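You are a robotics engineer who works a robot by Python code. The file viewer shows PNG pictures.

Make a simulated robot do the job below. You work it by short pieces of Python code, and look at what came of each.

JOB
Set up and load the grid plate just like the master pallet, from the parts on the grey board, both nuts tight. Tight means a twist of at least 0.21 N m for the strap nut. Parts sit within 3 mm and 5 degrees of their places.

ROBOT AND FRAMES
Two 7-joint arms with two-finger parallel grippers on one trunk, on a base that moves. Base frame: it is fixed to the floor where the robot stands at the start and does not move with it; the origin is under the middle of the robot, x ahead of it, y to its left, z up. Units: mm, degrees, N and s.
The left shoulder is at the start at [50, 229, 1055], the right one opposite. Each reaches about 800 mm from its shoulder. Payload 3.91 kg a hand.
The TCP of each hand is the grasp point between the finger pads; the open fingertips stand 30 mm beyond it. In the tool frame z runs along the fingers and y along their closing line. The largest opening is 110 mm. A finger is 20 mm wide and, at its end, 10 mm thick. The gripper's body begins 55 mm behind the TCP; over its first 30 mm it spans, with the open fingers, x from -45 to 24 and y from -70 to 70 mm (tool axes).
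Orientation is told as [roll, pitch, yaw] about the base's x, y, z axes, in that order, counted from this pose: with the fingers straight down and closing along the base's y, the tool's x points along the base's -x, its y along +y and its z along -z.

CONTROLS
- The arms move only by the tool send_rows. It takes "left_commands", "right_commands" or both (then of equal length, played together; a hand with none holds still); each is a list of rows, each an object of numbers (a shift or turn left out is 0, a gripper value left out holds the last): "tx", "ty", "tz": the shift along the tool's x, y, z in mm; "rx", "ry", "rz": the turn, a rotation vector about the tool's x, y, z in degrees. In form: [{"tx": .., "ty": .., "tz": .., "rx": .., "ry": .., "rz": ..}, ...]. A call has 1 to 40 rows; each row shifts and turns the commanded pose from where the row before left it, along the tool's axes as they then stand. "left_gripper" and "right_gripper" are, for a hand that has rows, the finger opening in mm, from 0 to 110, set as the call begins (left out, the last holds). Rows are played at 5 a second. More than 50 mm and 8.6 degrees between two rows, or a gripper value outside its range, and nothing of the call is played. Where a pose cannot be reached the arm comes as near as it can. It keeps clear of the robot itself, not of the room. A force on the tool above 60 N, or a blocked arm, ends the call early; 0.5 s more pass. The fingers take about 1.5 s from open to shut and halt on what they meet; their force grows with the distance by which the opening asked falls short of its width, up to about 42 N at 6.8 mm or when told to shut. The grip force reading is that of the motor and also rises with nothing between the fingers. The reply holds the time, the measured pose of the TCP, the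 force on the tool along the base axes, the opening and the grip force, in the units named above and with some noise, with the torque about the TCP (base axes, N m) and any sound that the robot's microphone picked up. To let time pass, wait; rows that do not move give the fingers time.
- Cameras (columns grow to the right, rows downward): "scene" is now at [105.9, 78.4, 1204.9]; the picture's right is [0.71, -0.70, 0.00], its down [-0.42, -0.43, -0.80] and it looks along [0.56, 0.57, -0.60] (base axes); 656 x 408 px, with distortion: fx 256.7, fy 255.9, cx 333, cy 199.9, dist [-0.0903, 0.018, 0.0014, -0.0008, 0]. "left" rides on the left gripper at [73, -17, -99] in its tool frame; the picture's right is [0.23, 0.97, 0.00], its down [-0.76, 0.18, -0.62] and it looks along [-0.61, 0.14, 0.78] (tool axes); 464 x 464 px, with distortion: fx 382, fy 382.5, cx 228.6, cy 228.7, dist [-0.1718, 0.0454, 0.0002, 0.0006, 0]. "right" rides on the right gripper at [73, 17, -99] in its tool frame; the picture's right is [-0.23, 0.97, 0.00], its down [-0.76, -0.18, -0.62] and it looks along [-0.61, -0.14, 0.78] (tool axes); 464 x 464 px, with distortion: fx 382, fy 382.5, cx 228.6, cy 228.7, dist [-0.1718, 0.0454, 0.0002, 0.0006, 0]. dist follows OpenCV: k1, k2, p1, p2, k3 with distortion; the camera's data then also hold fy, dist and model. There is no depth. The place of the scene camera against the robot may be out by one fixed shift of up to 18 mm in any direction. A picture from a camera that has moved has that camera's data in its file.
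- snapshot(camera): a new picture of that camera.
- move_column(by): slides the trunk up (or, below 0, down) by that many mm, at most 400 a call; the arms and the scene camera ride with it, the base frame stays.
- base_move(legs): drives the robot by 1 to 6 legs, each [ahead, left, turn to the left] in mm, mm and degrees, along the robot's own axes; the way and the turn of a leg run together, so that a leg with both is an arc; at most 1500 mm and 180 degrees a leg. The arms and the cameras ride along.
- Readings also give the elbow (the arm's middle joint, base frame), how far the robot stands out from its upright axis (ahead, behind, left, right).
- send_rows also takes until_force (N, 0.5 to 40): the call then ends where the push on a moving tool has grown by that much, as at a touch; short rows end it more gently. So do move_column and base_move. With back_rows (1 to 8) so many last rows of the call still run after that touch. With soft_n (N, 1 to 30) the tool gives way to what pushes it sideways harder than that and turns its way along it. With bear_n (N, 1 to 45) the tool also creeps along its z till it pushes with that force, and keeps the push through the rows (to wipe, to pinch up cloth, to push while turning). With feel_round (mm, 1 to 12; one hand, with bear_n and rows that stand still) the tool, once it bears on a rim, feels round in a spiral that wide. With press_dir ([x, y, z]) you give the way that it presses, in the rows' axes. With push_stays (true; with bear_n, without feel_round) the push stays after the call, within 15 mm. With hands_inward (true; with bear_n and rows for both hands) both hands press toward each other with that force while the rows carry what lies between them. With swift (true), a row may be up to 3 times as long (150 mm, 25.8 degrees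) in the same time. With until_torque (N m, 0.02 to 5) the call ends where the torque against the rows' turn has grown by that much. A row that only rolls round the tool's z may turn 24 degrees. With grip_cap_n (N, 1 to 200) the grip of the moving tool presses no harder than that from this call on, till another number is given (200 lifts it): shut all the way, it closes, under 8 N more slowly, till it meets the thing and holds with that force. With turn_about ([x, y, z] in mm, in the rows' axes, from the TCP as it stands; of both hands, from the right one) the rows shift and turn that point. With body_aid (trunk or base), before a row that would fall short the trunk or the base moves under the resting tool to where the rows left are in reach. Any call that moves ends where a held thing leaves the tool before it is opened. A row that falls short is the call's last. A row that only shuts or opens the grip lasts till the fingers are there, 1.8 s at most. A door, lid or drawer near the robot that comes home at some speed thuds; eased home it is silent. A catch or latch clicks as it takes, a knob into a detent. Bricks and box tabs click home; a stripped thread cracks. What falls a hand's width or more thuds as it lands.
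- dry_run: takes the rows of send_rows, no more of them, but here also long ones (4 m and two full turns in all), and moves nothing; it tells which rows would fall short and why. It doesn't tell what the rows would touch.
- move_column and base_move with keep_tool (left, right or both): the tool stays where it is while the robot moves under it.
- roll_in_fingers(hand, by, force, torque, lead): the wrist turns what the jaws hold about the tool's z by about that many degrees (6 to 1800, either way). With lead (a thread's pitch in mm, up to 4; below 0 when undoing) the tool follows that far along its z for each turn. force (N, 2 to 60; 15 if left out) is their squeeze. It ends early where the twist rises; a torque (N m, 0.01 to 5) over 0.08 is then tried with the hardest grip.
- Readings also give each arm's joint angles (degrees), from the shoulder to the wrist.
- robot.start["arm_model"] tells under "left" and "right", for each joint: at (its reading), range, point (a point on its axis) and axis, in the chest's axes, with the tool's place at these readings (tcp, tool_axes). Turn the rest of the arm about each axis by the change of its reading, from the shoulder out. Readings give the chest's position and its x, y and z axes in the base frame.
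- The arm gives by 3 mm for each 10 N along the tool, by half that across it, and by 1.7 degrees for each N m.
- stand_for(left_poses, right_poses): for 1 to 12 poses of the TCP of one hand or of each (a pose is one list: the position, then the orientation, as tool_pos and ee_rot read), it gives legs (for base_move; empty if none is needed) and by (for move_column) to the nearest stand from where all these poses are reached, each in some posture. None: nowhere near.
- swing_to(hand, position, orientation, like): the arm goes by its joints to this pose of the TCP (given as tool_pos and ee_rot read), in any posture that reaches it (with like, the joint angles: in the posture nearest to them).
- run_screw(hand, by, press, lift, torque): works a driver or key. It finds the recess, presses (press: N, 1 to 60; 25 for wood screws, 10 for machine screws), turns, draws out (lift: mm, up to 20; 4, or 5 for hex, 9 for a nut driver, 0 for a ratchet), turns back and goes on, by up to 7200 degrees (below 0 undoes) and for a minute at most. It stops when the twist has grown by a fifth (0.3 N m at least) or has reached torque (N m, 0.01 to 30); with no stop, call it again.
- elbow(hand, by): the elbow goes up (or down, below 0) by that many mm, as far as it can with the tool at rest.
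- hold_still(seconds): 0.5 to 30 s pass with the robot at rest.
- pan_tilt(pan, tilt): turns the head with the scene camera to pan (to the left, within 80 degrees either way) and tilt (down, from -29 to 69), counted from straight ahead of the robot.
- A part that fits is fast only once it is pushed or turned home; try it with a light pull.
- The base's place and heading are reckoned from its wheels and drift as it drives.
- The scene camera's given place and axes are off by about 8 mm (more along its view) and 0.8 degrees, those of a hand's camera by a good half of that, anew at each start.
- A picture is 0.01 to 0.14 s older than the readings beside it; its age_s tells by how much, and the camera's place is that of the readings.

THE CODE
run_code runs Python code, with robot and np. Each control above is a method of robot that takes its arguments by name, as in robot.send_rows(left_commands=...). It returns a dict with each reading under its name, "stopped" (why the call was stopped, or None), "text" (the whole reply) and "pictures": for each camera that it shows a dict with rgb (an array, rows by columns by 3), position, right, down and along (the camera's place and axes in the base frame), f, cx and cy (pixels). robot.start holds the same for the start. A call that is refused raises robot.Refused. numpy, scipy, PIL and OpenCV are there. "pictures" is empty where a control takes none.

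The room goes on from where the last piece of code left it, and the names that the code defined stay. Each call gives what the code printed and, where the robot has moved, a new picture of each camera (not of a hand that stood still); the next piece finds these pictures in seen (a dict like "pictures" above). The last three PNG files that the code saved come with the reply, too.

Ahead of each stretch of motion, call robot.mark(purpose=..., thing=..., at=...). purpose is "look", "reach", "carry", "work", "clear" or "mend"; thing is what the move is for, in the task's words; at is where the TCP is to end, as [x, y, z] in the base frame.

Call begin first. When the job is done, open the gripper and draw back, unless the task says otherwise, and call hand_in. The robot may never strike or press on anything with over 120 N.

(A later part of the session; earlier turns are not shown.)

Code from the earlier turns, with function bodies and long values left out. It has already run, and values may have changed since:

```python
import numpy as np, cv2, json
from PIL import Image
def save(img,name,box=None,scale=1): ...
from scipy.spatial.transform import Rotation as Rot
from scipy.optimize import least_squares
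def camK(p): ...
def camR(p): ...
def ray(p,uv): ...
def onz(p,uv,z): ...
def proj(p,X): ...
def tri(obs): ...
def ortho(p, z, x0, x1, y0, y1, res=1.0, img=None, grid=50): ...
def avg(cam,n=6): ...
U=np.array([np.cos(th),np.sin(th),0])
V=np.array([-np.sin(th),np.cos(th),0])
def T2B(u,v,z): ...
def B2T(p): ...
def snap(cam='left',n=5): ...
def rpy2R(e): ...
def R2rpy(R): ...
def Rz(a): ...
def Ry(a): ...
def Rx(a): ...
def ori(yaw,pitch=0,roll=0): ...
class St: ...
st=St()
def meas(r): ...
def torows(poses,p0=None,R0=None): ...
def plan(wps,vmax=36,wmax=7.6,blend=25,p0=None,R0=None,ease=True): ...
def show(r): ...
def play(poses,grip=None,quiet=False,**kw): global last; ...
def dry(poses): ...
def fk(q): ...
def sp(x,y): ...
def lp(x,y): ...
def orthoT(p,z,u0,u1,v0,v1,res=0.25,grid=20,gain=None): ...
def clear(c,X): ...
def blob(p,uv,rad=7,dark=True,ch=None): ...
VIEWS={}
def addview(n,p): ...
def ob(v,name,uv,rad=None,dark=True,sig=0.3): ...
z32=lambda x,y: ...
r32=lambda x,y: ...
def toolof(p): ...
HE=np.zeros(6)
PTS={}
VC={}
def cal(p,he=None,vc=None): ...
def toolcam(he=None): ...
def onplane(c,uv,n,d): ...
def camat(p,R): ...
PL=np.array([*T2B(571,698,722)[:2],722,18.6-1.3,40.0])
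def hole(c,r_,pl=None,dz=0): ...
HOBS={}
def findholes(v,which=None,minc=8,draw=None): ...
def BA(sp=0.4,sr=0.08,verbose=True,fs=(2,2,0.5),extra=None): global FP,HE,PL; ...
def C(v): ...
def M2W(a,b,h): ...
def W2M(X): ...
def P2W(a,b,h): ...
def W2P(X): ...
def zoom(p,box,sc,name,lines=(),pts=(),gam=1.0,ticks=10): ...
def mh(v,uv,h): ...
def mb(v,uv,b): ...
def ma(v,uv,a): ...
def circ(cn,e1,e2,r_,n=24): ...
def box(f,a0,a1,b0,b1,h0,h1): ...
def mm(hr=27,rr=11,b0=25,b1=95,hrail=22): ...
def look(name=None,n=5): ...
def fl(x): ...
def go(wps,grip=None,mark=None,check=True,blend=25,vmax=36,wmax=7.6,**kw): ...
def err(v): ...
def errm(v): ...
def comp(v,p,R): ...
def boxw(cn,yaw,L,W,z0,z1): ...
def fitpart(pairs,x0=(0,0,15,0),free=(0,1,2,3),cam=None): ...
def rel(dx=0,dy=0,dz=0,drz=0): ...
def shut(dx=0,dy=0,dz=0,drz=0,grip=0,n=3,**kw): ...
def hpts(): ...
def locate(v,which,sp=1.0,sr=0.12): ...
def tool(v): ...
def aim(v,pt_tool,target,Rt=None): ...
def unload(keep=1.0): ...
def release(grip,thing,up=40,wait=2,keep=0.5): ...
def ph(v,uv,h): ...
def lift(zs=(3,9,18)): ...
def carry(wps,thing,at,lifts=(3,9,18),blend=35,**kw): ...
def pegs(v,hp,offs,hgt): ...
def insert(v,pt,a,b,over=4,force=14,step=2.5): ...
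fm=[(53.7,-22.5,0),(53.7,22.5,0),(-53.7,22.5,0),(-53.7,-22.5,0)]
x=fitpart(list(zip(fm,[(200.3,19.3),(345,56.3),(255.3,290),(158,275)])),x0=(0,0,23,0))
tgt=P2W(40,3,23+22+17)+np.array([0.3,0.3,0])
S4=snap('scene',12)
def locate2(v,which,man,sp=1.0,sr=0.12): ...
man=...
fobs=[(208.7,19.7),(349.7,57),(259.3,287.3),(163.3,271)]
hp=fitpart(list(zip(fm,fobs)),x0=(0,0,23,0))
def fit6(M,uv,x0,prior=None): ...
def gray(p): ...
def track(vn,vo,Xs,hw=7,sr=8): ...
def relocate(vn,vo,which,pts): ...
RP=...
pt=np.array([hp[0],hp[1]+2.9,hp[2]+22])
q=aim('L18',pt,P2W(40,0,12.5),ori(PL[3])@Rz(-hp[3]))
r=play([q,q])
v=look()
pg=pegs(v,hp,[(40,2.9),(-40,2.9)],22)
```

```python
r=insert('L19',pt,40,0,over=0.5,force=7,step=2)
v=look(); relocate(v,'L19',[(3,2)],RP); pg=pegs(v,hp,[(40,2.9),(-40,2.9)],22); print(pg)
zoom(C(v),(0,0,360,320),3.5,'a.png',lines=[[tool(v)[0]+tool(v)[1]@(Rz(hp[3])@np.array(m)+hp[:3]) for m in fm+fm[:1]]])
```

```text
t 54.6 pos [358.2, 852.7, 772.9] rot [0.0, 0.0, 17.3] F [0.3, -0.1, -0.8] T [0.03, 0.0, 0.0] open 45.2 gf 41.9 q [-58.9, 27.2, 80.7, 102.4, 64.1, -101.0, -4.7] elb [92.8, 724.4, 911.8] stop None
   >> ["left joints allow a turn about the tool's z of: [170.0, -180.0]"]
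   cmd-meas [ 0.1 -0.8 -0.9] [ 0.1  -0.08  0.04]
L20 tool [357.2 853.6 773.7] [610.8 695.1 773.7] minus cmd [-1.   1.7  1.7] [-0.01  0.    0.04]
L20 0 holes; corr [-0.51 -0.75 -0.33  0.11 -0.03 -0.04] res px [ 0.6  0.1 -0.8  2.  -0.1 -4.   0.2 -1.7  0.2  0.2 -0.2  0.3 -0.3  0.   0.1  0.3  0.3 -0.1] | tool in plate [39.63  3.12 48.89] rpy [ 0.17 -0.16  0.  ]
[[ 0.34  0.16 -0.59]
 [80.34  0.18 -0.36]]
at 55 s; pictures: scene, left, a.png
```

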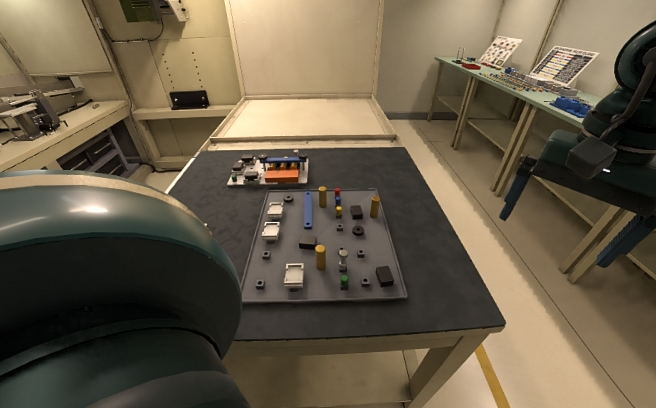

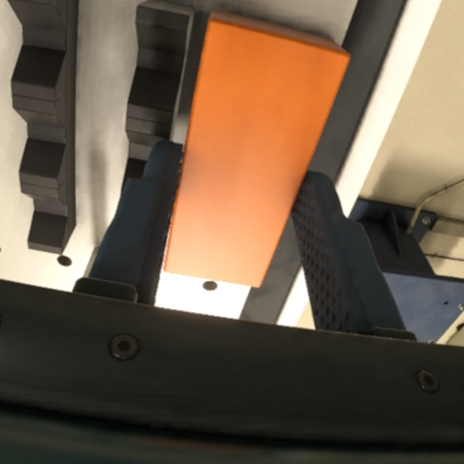

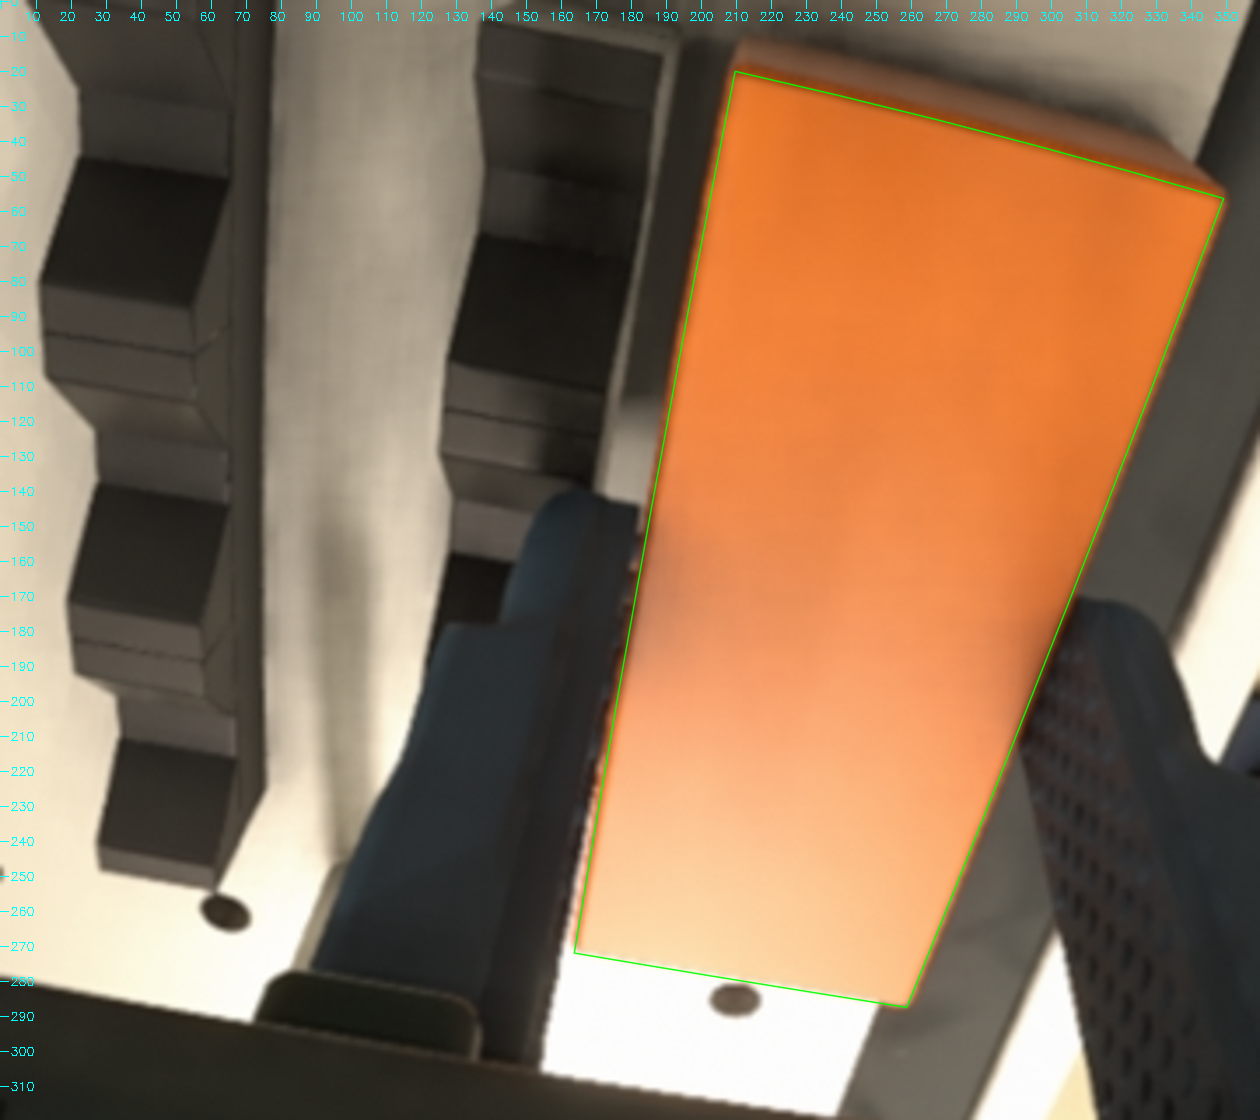

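```python
p0=st.p.copy()
r=play([(p0+[0,0,-z],st.R) for z in(1.2,2.4,3.6,3.6)],until_force=4)
r=release(56,'orange fence',up=45)
v=look()
zoom(C(v),(0,0,400,320),3.5,'a.png',pts=hpts(),lines=box(P2W,-13.7,93.7,-19.6,25.4,0,20)[1:2])
```

```text
t 55.6 pos [358.3, 852.7, 772.8] rot [0.0, 0.0, 17.3] F [-0.3, 0.9, 0.9] T [0.07, 0.07, -0.01] open 45.2 gf 41.7 q [-58.9, 27.2, 80.7, 102.3, 64.1, -101.0, -4.7] elb [91.6, 725.4, 910.7] stop stopped in row 3 (left hand): the force on the tool changed by as much as was asked; the commanded pose now lies on the row's line, as far along as the tool got
   >> ["left joints allow a turn about the tool's z of: [170.0, -180.0]", "stopped in row 3 (left hand): the force on the tool changed by as much as was asked; the commanded pose now lies on the row's line, as far along as the tool got"]
   cmd-meas [0. 0. 0.] [0. 0. 0.]
t 57.6 pos [358.0, 851.4, 815.2] rot [0.0, 0.0, 17.3] F [-0.4, -0.2, -0.1] T [0.01, 0.05, -0.02] open 55.9 gf 0.1 q [-61.2, 29.0, 86.9, 104.5, 67.9, -106.6, -3.0] elb [93.1, 733.5, 927.3] stop None
   >> ["left joints allow a turn about the tool's z of: [170.0, -180.0]"]
   cmd-meas [0.3 1.3 2.6] [0. 0. 0.]
L21 tool [356.5 852.1 816.9] [609.7 693.9 816.9] minus cmd [-1.8 -0.6 -0.9] [0.06 0.06 0.16]
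at 58 s; pictures: scene, left, a.png
```

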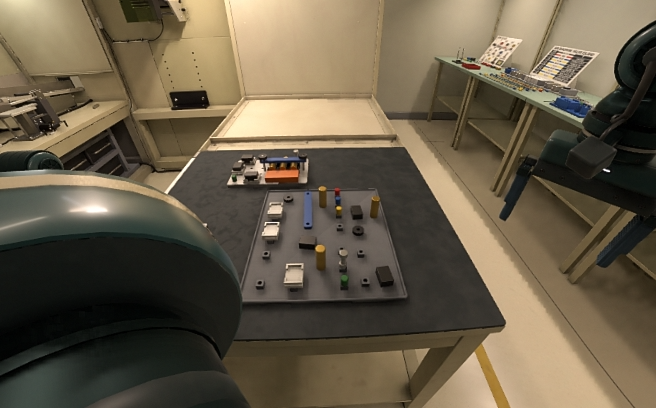

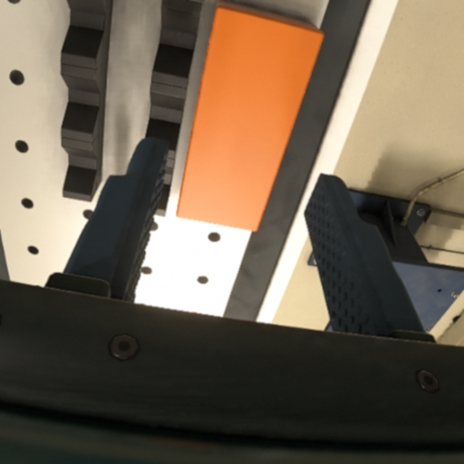

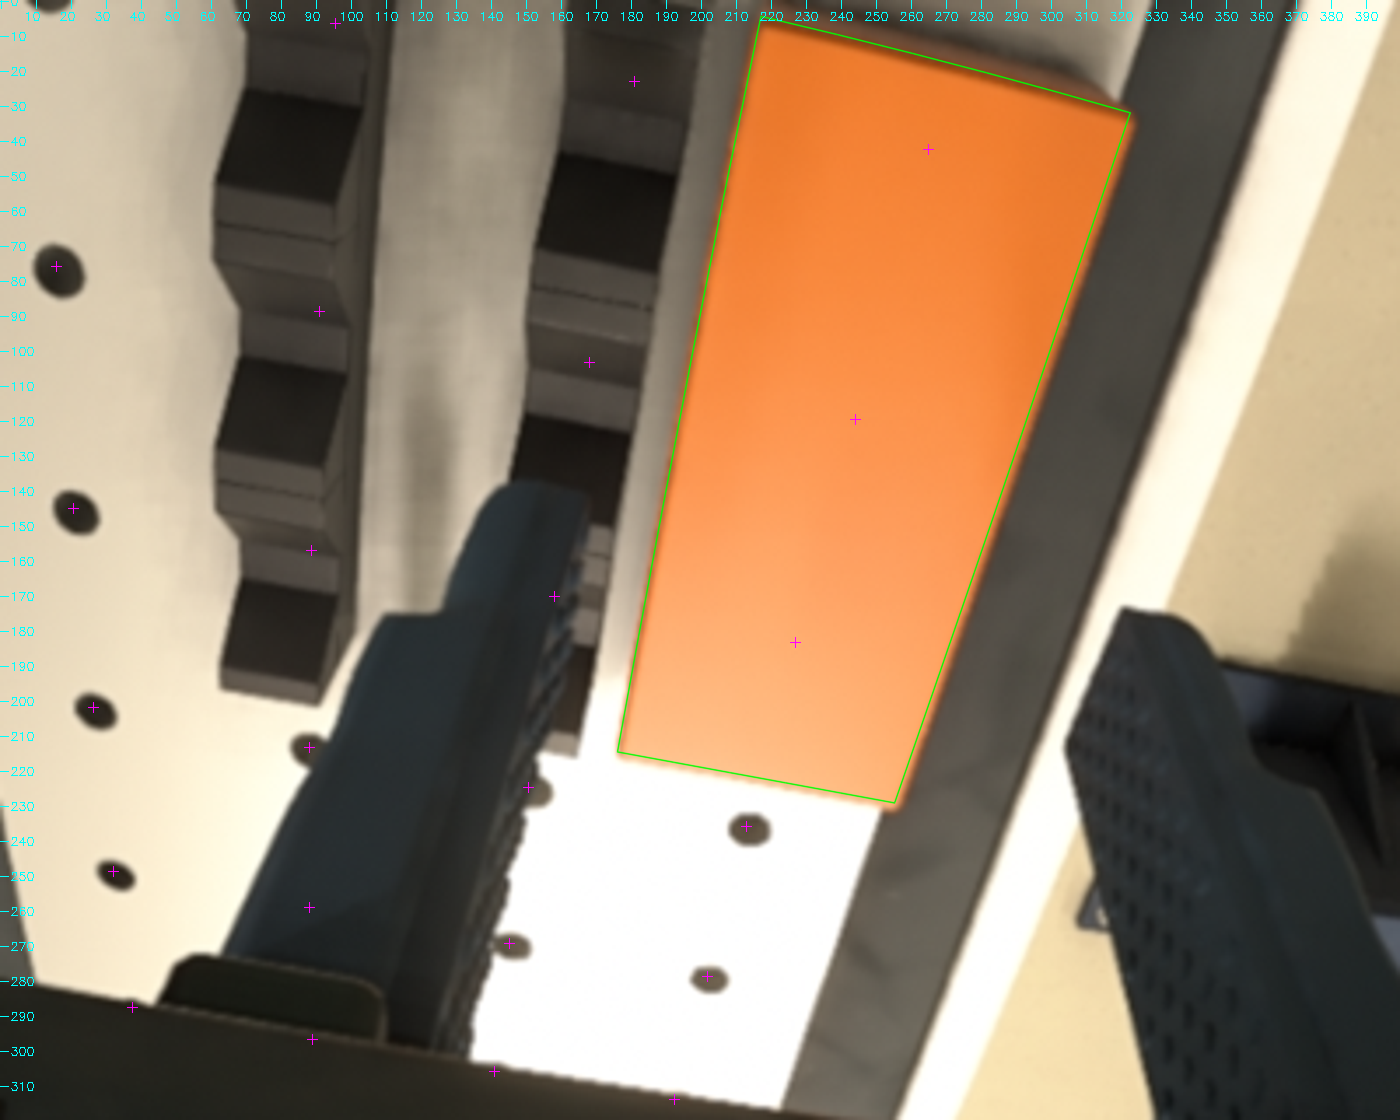

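```python
locate('L21',[(1,3),(2,3),(3,3),(4,3),(3,0),(4,0)])
print([ph('L21',uv,21) for uv in[(216.5,6),(324,34.5),(256.5,231),(176,215.5)]])
a1=zoom(C('L17'),(0,0,130,150),6,None,gam=1.3)
a2=zoom(C('L5'),(380,90,464,210),7.5,None,gam=1.3)
Image.fromarray(np.hstack([a1,a2])).save('a.png')
a1=zoom(C('L3'),(100,45,200,155),8,None,gam=1.2)
a2=zoom(C('L1'),(275,45,390,195),880/150,None,gam=1.5)
Image.fromarray(np.hstack([a1,a2[:880]])).save('b.png')
```

```text
L21 6 holes; corr [-0.25 -0.68 -0.36  0.    0.01 -0.04] maxres px 0.075 | tool in plate [38.79  4.33 92.08] rpy [0.08 0.05 0.09]
[array([-13.59,  25.94,  21.  ]), array([-13.4 , -19.72,  21.  ]), array([ 93.5, -19.8,  21. ]), array([92.98, 25.85, 21.  ])]
Traceback (most recent call last):
  File "code49", line 9, in <module>
    Image.fromarray(np.hstack([a1,a2[:880]])).save('b.png')
                    ~~~~~~~~~^^^^^^^^^^^^^^^
ValueError: all the input array dimensions except for the concatenation axis must match exactly, but along dimension 0, the array at index 0 has size 880 and the array at index 1 has size 879
at 58 s; pictures: a.png
```

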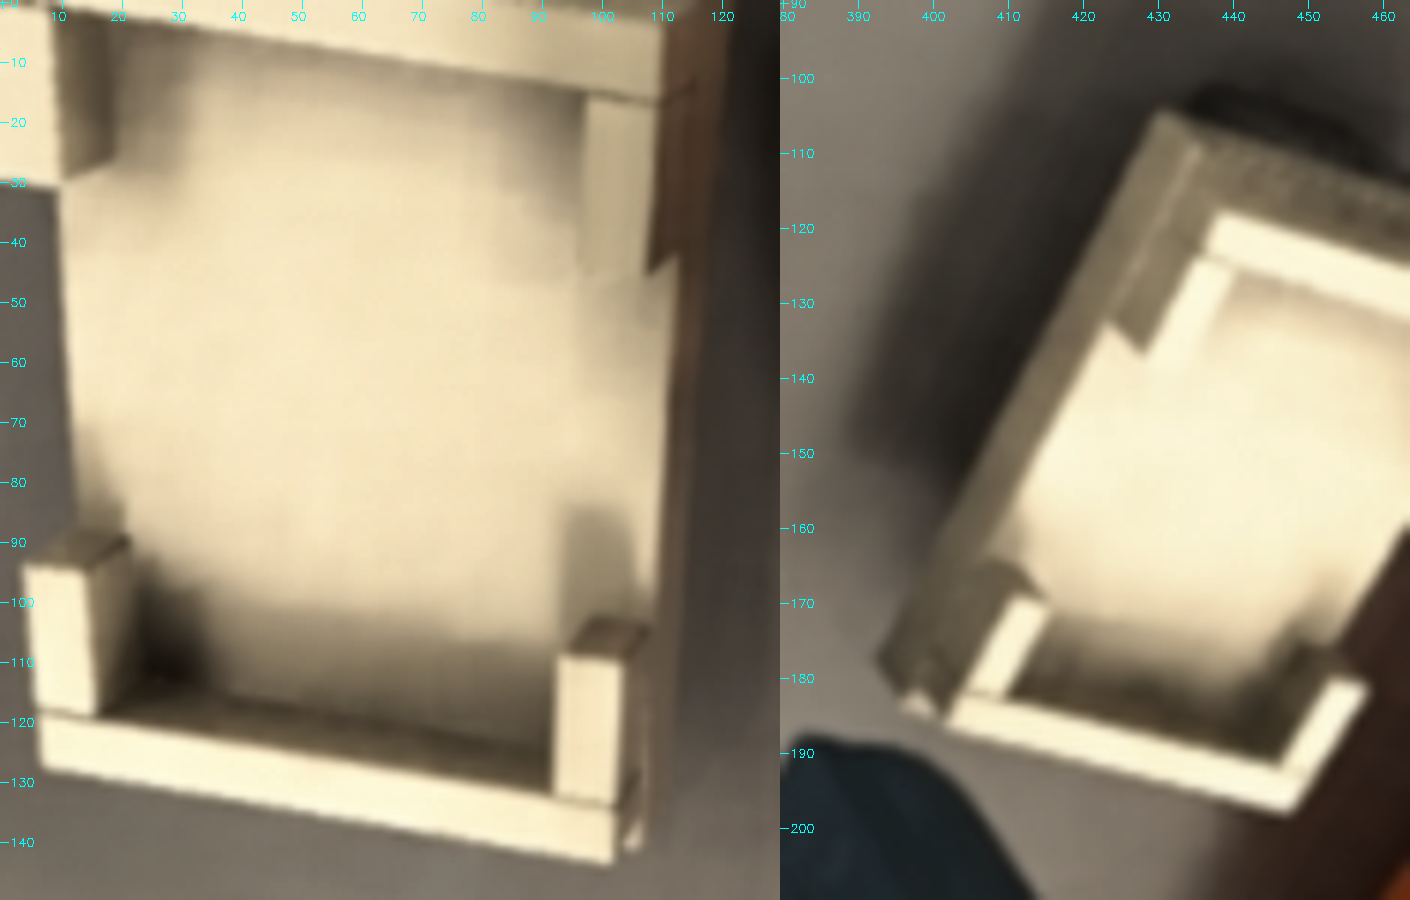

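```python
for v,n,a in[('L17','n1a',(7,127.5)),('L17','n1b',(102,143.3)),('L5','n1a',(401.6,186.5)),('L5','n1b',(448,198)),('L17','n1c',(4,93.5)),('L5','n1c',(411.3,169.3)),('L17','n1d',(103.7,109.3)),('L5','n1d',(457.7,181)),
   ('L17','n1e',(10,31)),('L5','n1e',(432,138.5))]: ob(v,n,a,sig=0.6)
for k in [k for k in VIEWS if k not in('L1','L2','L3','L4','L5','L8','L17')]: pass
ALLV=VIEWS
def runBA(names,**kw):
    global VIEWS
    VIEWS={k:ALLV[k] for k in names}
    try: BA(**kw)
    finally: VIEWS=ALLV
runBA(['L1','L2','L3','L4','L5','L8','L12','L17','L21'],sp=0.8,sr=0.12,verbose=False)
for n in PTS:
    if n[0]!='m': print(n,B2T(PTS[n]))
zt=(PTS['n1a'][2]+PTS['n1b'][2])/2
c=C('L5'); print('top',zt,[B2T(onz(c,uv,zt)) for uv in[(438,117.5),(428.3,137.3),(411.3,169.3),(401.6,186.5),(448,198)]])
vv=B2T(PTS['n1a'])[1]
print('side',[B2T(onplane(c,uv,V,vv)) for uv in[(430.5,104),(435.8,108.7),(423,132.5),(392,177.5),(395.7,183.5)]])
c=C('L1')
print([B2T(onz(c,z32(*uv),zt)) for uv in[(1003,402),(1114,335),(1036,190),(917,262),(1120,601),(1221,547),(1158,428),(1050,487)]])
zoom(C('L1'),(275,45,390,195),8,'b.png',gam=1.5)
```

```text
HE [-0.84 -3.41  2.06  0.13  0.24  0.15] sd [0.56 0.36 1.9  0.08 0.08 0.11] cost 16.6 n 142
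PL [317.87 844.41 725.11  17.33  40.  ] [570.6 698.9 725.1] [0.57 0.49 1.94 0.13 0.03] FP [55.94 29.18  9.76] [0.42 1.68 0.16]
outl []
L1 [ 0.21 -0.41  0.16 -0.04  0.02  0.07]
L2 [ 0.14  0.24 -0.26  0.02  0.03  0.03]
L3 [-0.21 -0.12  0.52 -0.02 -0.03 -0.04]
L4 [-0.24  0.37  0.67  0.    0.03  0.04]
L5 [ 0.08 -0.04 -0.49 -0.03 -0.05 -0.06]
L8 [ 0.16  0.35  0.06  0.03  0.01 -0.04]
L12 [ 0.32 -0.5  -1.29  0.    0.04  0.02]
L17 [-0.22  0.33  0.34  0.   -0.   -0.02]
L21 [-0.25 -0.23  0.05  0.01 -0.   -0.03]
strap2 [917.12 283.54 726.06]
nutL [895.04 341.44 729.89]
nutR [750.97 147.23 731.77]
strap1 [779.88 277.89 727.89]
green [591.61 193.28 749.7 ]
white [636.11 193.84 776.  ]
rod1 [644.81 242.13 780.82]
bk1a [721.88 254.22 737.23]
bk1b [727.76 291.53 736.68]
bk1c [703.8  295.73 735.91]
bk1d [696.57 257.76 737.91]
n1a [634.89 281.46 744.53]
n1b [634.75 318.3  744.47]
rAa [673.64 185.59 752.14]
rAb [673.66 201.18 751.77]
n1c [621.65 281.55 744.49]
n1d [621.41 318.13 744.  ]
n1e [599.71 284.75 743.42]
top 744.4975370506841 [array([586.11, 280.68, 744.5 ]), array([599.06, 281.23, 744.5 ]), array([621.67, 281.55, 744.5 ]), array([634.78, 281.48, 744.5 ]), array([634.8 , 318.52, 744.5 ])]
side [array([583.24, 281.46, 729.57]), array([583.32, 281.46, 737.05]), array([599.49, 281.46, 736.73]), array([637.2 , 281.46, 729.46]), array([637.34, 281.46, 736.9 ])]
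[array([770.61, 351.09, 744.5 ]), array([769.76, 387.17, 744.5 ]), array([721.83, 386.83, 744.5 ]), array([721.56, 350.56, 744.5 ]), array([852.33, 351.87, 744.5 ]), array([851.86, 387.57, 744.5 ]), array([803.03, 386.34, 744.5 ]), array([802.84, 350.46, 744.5 ])]
at 58 s; pictures: b.png
```

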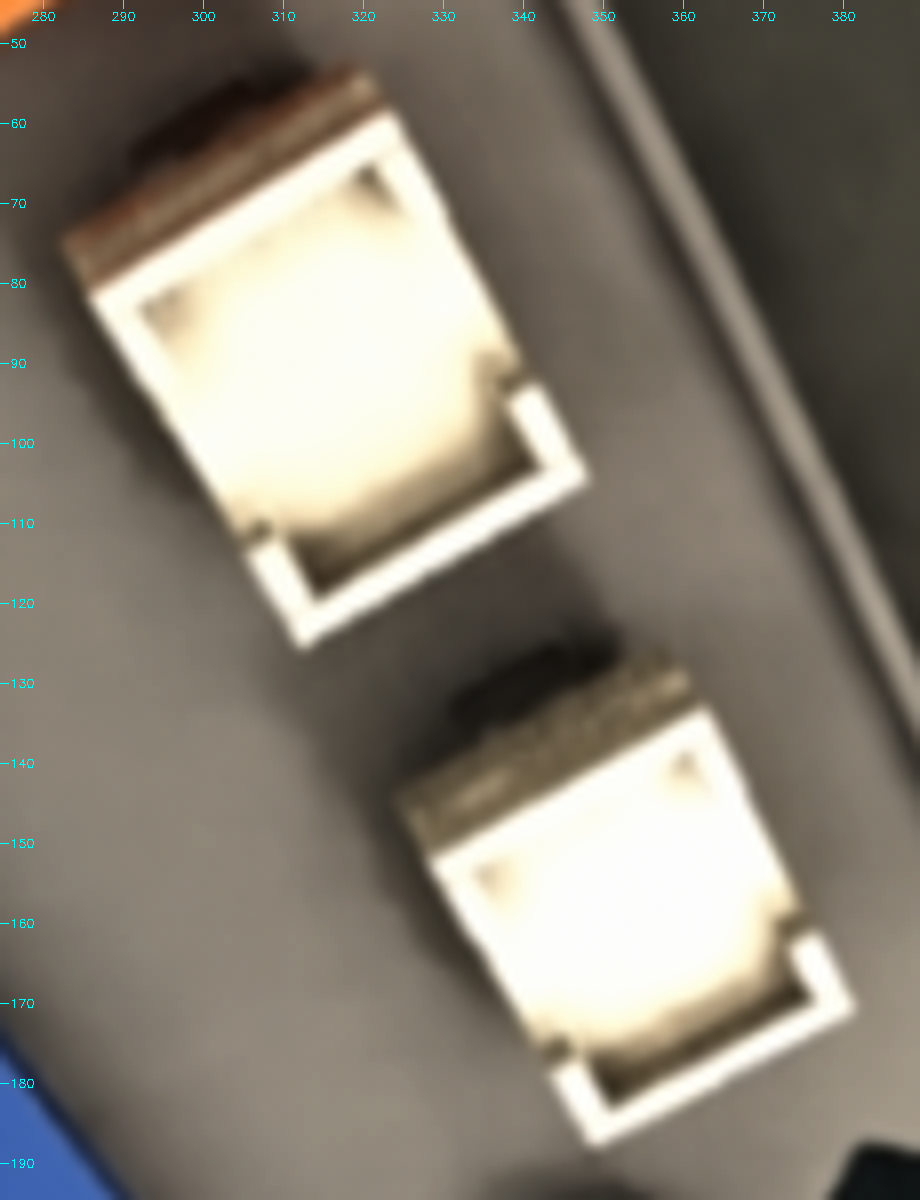

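```python
USED={(0,0),(2,0),(1,0),(0,1),(1,1),(2,1),(0,2),(1,2),(2,2)}
def findholes(v,which=None,minc=9):
    p=VIEWS[v]; c=cal(p); out=[]; g_=gray(p)
    for i in range(6):
        for j in range(4):
            if (which is not None and (i,j) not in which) or (which is None and (i,j) in USED): continue
            X=hole(i,j); uv=proj(c,X); cc=(X-c['position'])@camR(c)
            if cc[2]<=0 or np.hypot(cc[0],cc[1])/cc[2]>1.1: continue
            rad=int(np.ceil(382*4/cc[2]))+2
            if not(rad<uv[0]<463-rad and rad<uv[1]<463-rad): continue
            try:
                with np.errstate(all='ignore'):
                    b=blob(p,uv,rad+2); b=blob(p,b,rad)
            except Exception: continue
            if not(np.all(np.isfinite(b)) and np.linalg.norm(b-uv)<minc): continue
            def ringv(rr):
                e=proj(c,np.array(circ(X,U,V,rr,33)))-uv+b
                return cv2.remap(g_,e[:,0].astype(np.float32)[None],e[:,1].astype(np.float32)[None],cv2.INTER_LINEAR,borderMode=cv2.BORDER_REPLICATE)[0]
            o_,i_=ringv(5.6),ringv(2.4)
            if o_.min()>0.78*np.median(o_) and i_.max()<0.85*o_.min(): out.append((i,j,b))
    HOBS[v]=out; return out
E0=np.array([1.0,-0.8,0])
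g=T2B(610.4+9,299.9,761.3)
r=go([(st.p+[0,0,25],st.R),(g+E0+[0,0,80],ori(18.9)),(g+E0+[0,0,22],ori(18.9)),(g+E0,ori(18.9))],grip=50,blend=35,mark=('reach','white nest',g))
v=look()
zoom(C(v),(150,60,350,260),6,'a.png',gam=1.3,lines=boxw(T2B(610.4,299.9,0),18.9,48.7,37,729.5,744.5)[1:2])
```

```text
t 61.0 pos [493.6, 479.1, 759.1] rot [0.2, -0.1, 19.0] F [0.7, -0.4, -0.5] T [-0.01, -0.01, 0.02] open 50.3 gf 0.1 q [-46.9, 90.6, 23.5, 128.9, 75.0, -71.8, 89.4] elb [380.8, 737.2, 1048.4] stop None
   >> ["left joints allow a turn about the tool's z of: [260.0, -80.0]"]
   cmd-meas [-1.2  1.9  2.2] [-0.22  0.03 -0.1 ]
L22 tool [492.6 478.3 761.5] [619.4 296.2 761.5] minus cmd [ 0.2 -2.7  0.2] [ 0.28 -0.03  0.06]
at 61 s; pictures: scene, left, a.png
```

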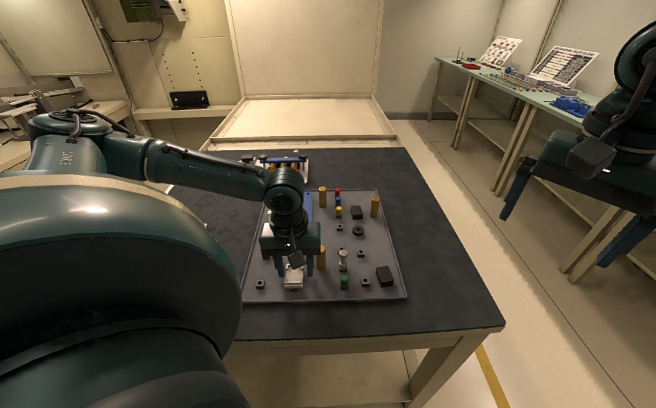

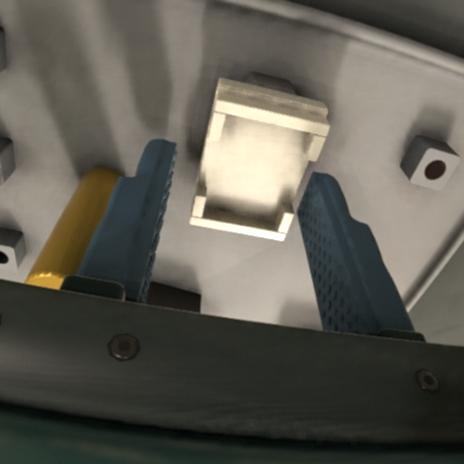

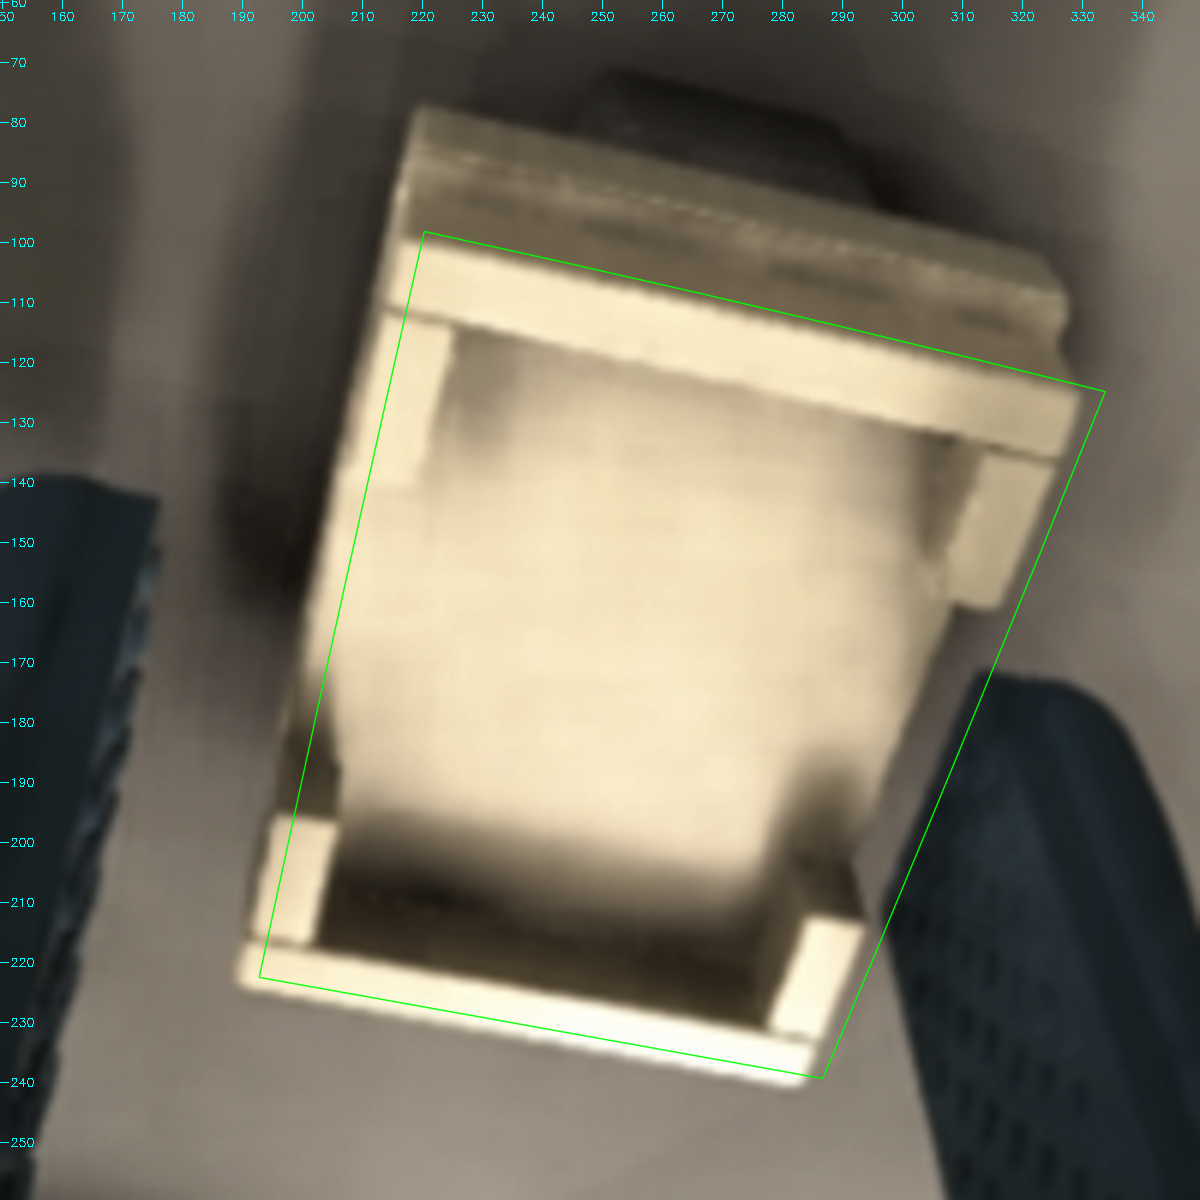

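```python
nm=[(24.35,-18.5,0),(24.35,18.5,0),(-24.35,18.5,0),(-24.35,-18.5,0)]
x=fitpart(list(zip(nm,[(216.5,99.5),(329.5,125.3),(283.5,240.7),(188.7,224)])),x0=(9,0,17,0))
r=shut(dx=0,dy=x[1],dz=x[2]-16.5,drz=x[3])
assert 34<r['left_opening']<39
tgt=P2W(140+x[0],0,16.5+15+16)
r=carry([(np.r_[st.p[:2],850],st.R),(np.r_[tgt[:2],850],ori(PL[3])),(tgt,ori(PL[3]))],'white nest',P2W(149,0,31.5))
v=look(); locate(v,None)
zoom(C(v),(150,60,350,260),6,'a.png',gam=1.3)
```

```text
part [ 8.46  2.47 16.58  0.02] res [-0.7 -0.3  0.4  0.6 -0.  -0.   0.5 -0.4]
t 61.6 pos [491.6, 482.9, 759.3] rot [0.1, -0.1, 19.0] F [0.4, -0.9, -0.2] T [0.02, 0.01, -0.02] open 36.1 gf 41.3 q [-46.7, 89.2, 23.7, 129.0, 74.6, -72.8, 88.7] elb [374.0, 745.2, 1044.6] stop None
   >> ["left joints allow a turn about the tool's z of: [260.0, -80.0]"]
   cmd-meas [-0.   0.4  1.9] [-0.13  0.06 -0.12]
t 66.1 pos [458.5, 887.6, 773.5] rot [0.0, -0.2, 17.3] F [0.7, -0.2, -0.6] T [-0.01, 0.02, 0.0] open 35.7 gf 42.1 q [-53.7, 46.1, 74.4, 81.8, 64.1, -97.5, -4.3] elb [189.5, 761.7, 934.1] stop None
   >> ["left joints allow a turn about the tool's z of: [170.0, -190.0]"]
   cmd-meas [ 1.1  1.  -0.9] [-0.06  0.19  0.03]
L23 tool [458.1 888.8 774. ] [717.7 696.3 774. ] minus cmd [-1.4  0.2  1.4] [ 0.18 -0.23  0.13]
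L23 5 holes; corr [-0.93 -0.74 -0.62 -0.01  0.04 -0.  ] maxres px 0.1 | tool in plate [146.02  -0.18  48.25] rpy [ 0.11 -0.23  0.13]
at 66 s; pictures: scene, left, a.png
```

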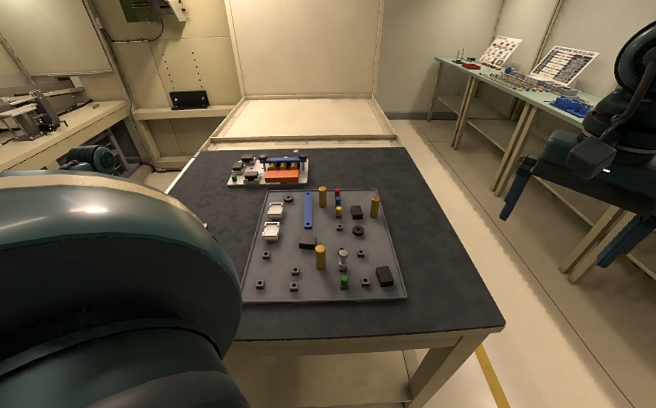

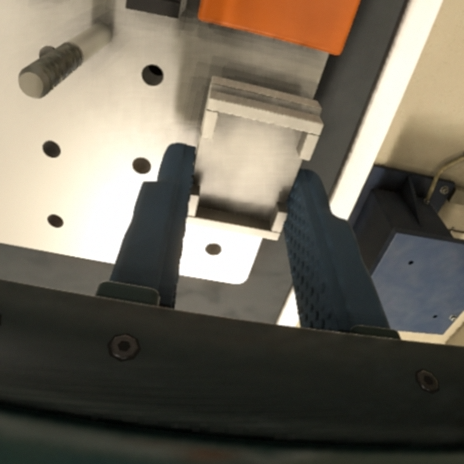

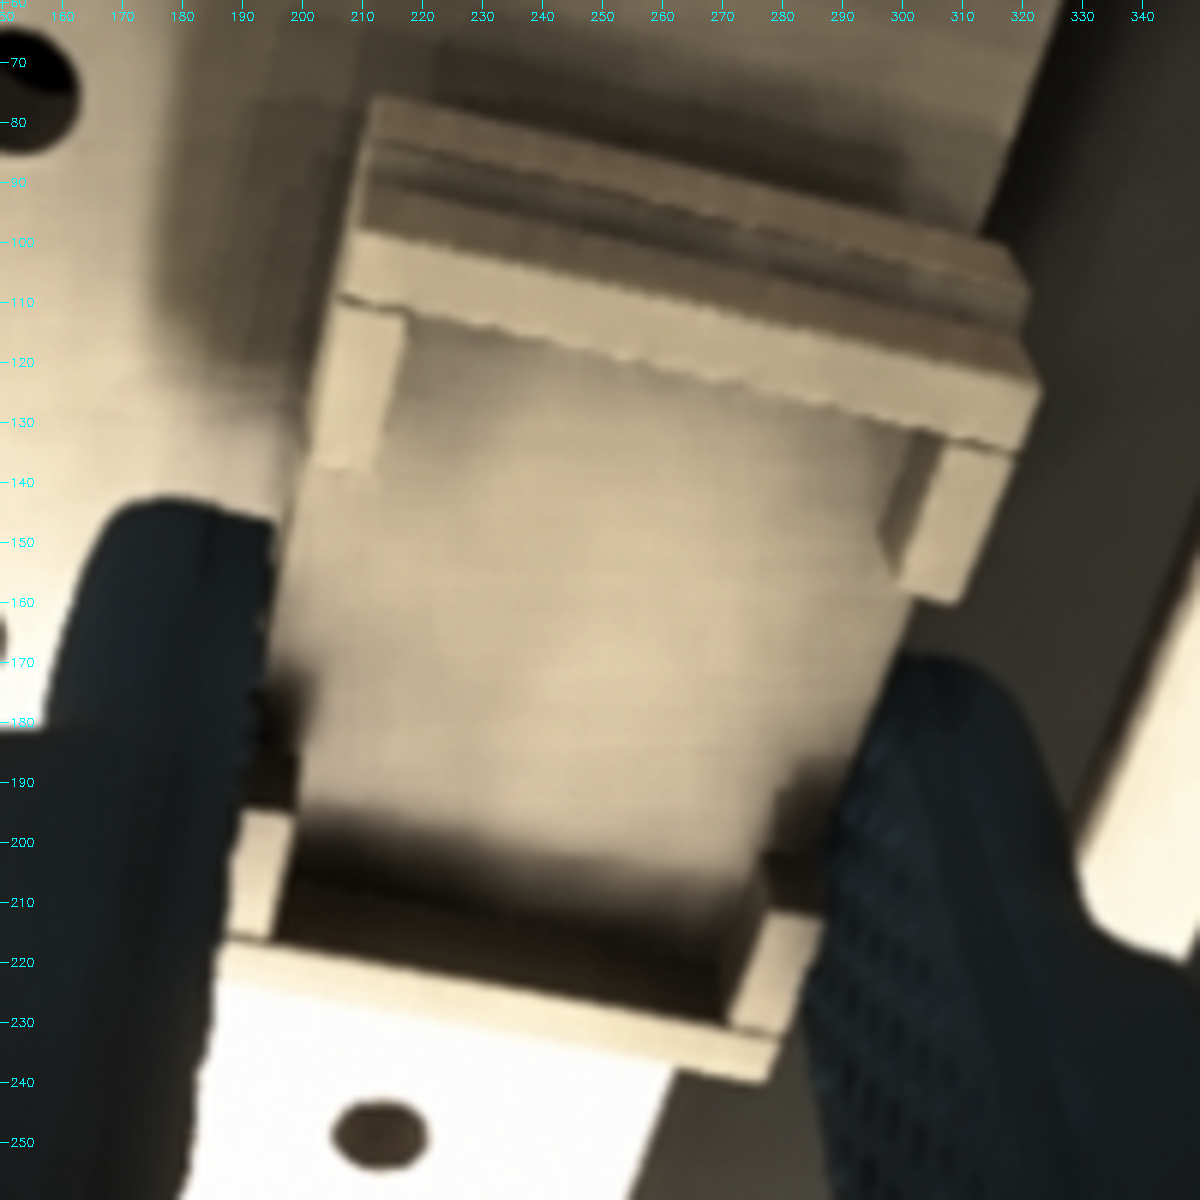

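```python
hp=fitpart(list(zip(nm[:3]+[(-20.4,-18.5,0),(-20.4,18.5,0),(20.4,-18.5,0)],[(208.5,98),(323.5,124.3),(277,240),(186.8,216),(279.7,232.3),(205.8,109)])),x0=(9,0,17,0))
def place(v,hp,hgt,a,b,yaw,offs,pre=12.5,tol=1.5,loc=None,force=14,over=4):
    loc=loc or (lambda v:locate(v,None))
    pt=np.array([hp[0],hp[1],hp[2]+hgt]); print('pegs',pegs(v,hp,offs,hgt).ravel())
    for k in range(3):
        e=pegs(v,hp,offs,hgt).mean(0)-[a,b,0]
        if k>0 and np.linalg.norm(e[:2])<tol: break
        q=aim(v,pt,P2W(a,b,pre),ori(yaw)@Rz(-hp[3]))
        play([q,q],quiet=True); v=look(); loc(v); print('pegs',pegs(v,hp,offs,hgt).ravel())
    r=insert(v,pt,a,b,force=force,over=over)
    v=look(); loc(v); pg=pegs(v,hp,offs,hgt); print('pegs',pg.ravel()); return v,pg
v,pg=place('L23',hp,15,140,0,PL[3],[(20,0),(-20,0)])
```

```text
part [ 8.38  0.22 16.49  0.05] res [-0.  -0.  -0.2  0.3  0.9 -0.  -2.  -1.5  1.3 -0.1  0.2  1.1]
pegs [117.76  -0.41  16.65 157.76  -0.46  16.81]
L24 tool [460.8 887.7 769.3] [719.8 694.3 769.3] minus cmd [-1.2 -1.3  1. ] [ 0.31 -0.37  0.22]
L24 5 holes; corr [-0.8   0.58  0.    0.04  0.01 -0.01] maxres px 0.075 | tool in plate [148.69   0.48  44.2 ] rpy [ 0.12 -0.22  0.13]
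pegs [120.43   0.24  12.6  160.43   0.18  12.75]
t 68.5 pos [461.3, 887.1, 755.5] rot [0.2, -0.1, 17.3] F [-1.2, 1.0, 9.4] T [-0.06, 0.18, 0.01] open 35.7 gf 41.9 q [-52.2, 46.2, 71.3, 79.9, 63.2, -95.1, -4.8] elb [191.3, 760.3, 927.4] stop None
   >> ["left joints allow a turn about the tool's z of: [170.0, -200.0]"]
   cmd-meas [ 0.2  1.9 -3.8] [-0.39  0.22 -0.05]
L25 tool [461.2 887.4 756. ] [720.1 694.  756. ] minus cmd [-0.3 -1.6  4.4] [ 0.47 -0.23  0.11]
L25 4 holes; corr [-1.14  1.14 -0.13 -0.02  0.02  0.06] maxres px 0.125 | tool in plate [148.86   0.19  30.81] rpy [ 0.27 -0.1   0.1 ]
pegs [120.53  -0.15  -0.73 160.53  -0.18  -0.66]
at 69 s; pictures: scene, left
```

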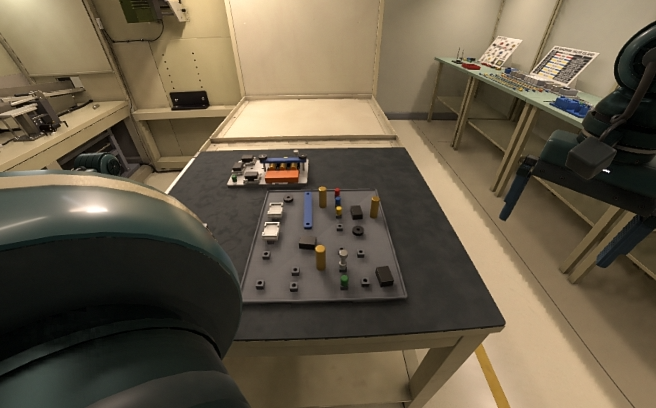

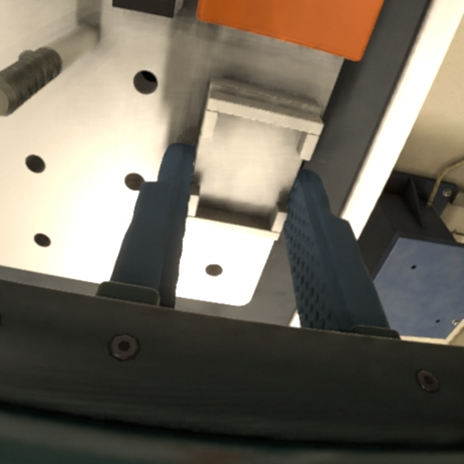

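```python
USED|={(3,0),(4,0)}
r=release(50,'white nest',up=40)
v=look(); locate(v,None); print([ph(v,(0,0),0)][:0])
zoom(C(v),(100,0,400,260),4,'b.png',gam=1.2,lines=box(P2W,115.65,164.35,-18.5,18.5,0,14.5)[1:2])
E0=np.array([1.0,0.3,0])
g=T2B(746+9,368.9,761.3)
r=go([(st.p+[0,0,45],st.R),(g+E0+[0,0,70],ori(18.9)),(g+E0+[0,0,22],ori(18.9)),(g+E0,ori(18.9))],grip=50,blend=35,mark=('reach','white nest',g))
v=look()
zoom(C(v),(150,60,350,260),6,'a.png',gam=1.3)
```

```text
t 70.8 pos [463.1, 886.1, 795.0] rot [0.2, -0.1, 17.3] F [0.4, -0.5, 0.3] T [0.01, -0.02, 0.01] open 49.8 gf 0.0 q [-54.3, 47.3, 77.2, 82.6, 64.4, -100.6, -3.7] elb [196.5, 766.0, 936.5] stop None
   >> ["left joints allow a turn about the tool's z of: [170.0, -180.0]"]
   cmd-meas [-1.6  2.9  0. ] [-0.39  0.22 -0.05]
L26 tool [462.4 887.1 794.1] [721.2 693.3 794.1] minus cmd [ 0.9 -1.9 -0.9] [ 0.41 -0.37  0.03]
L26 4 holes; corr [-1.8   0.35  0.56  0.02  0.03  0.1 ] maxres px 0.2 | tool in plate [149.06   1.39  69.51] rpy [ 0.2  -0.21  0.05]
[]
t 73.9 pos [598.2, 591.8, 763.1] rot [0.2, -0.1, 18.9] F [0.7, 0.4, -0.8] T [-0.02, 0.01, -0.01] open 49.8 gf 0.1 q [-43.7, 82.5, 30.2, 101.9, 81.7, -77.8, 55.9] elb [353.8, 750.7, 1018.6] stop None
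   >> ["left joints allow a turn about the tool's z of: [220.0, -120.0]"]
   cmd-meas [ 0.7 -1.1 -1.8] [-0.22  0.03 -0.  ]
L27 tool [598.8 592.  764.5] [756.3 370.1 764.5] minus cmd [-0.2  1.3  3.2] [ 0.11 -0.03  0.1 ]
at 74 s; pictures: scene, left, b.png, a.png
```

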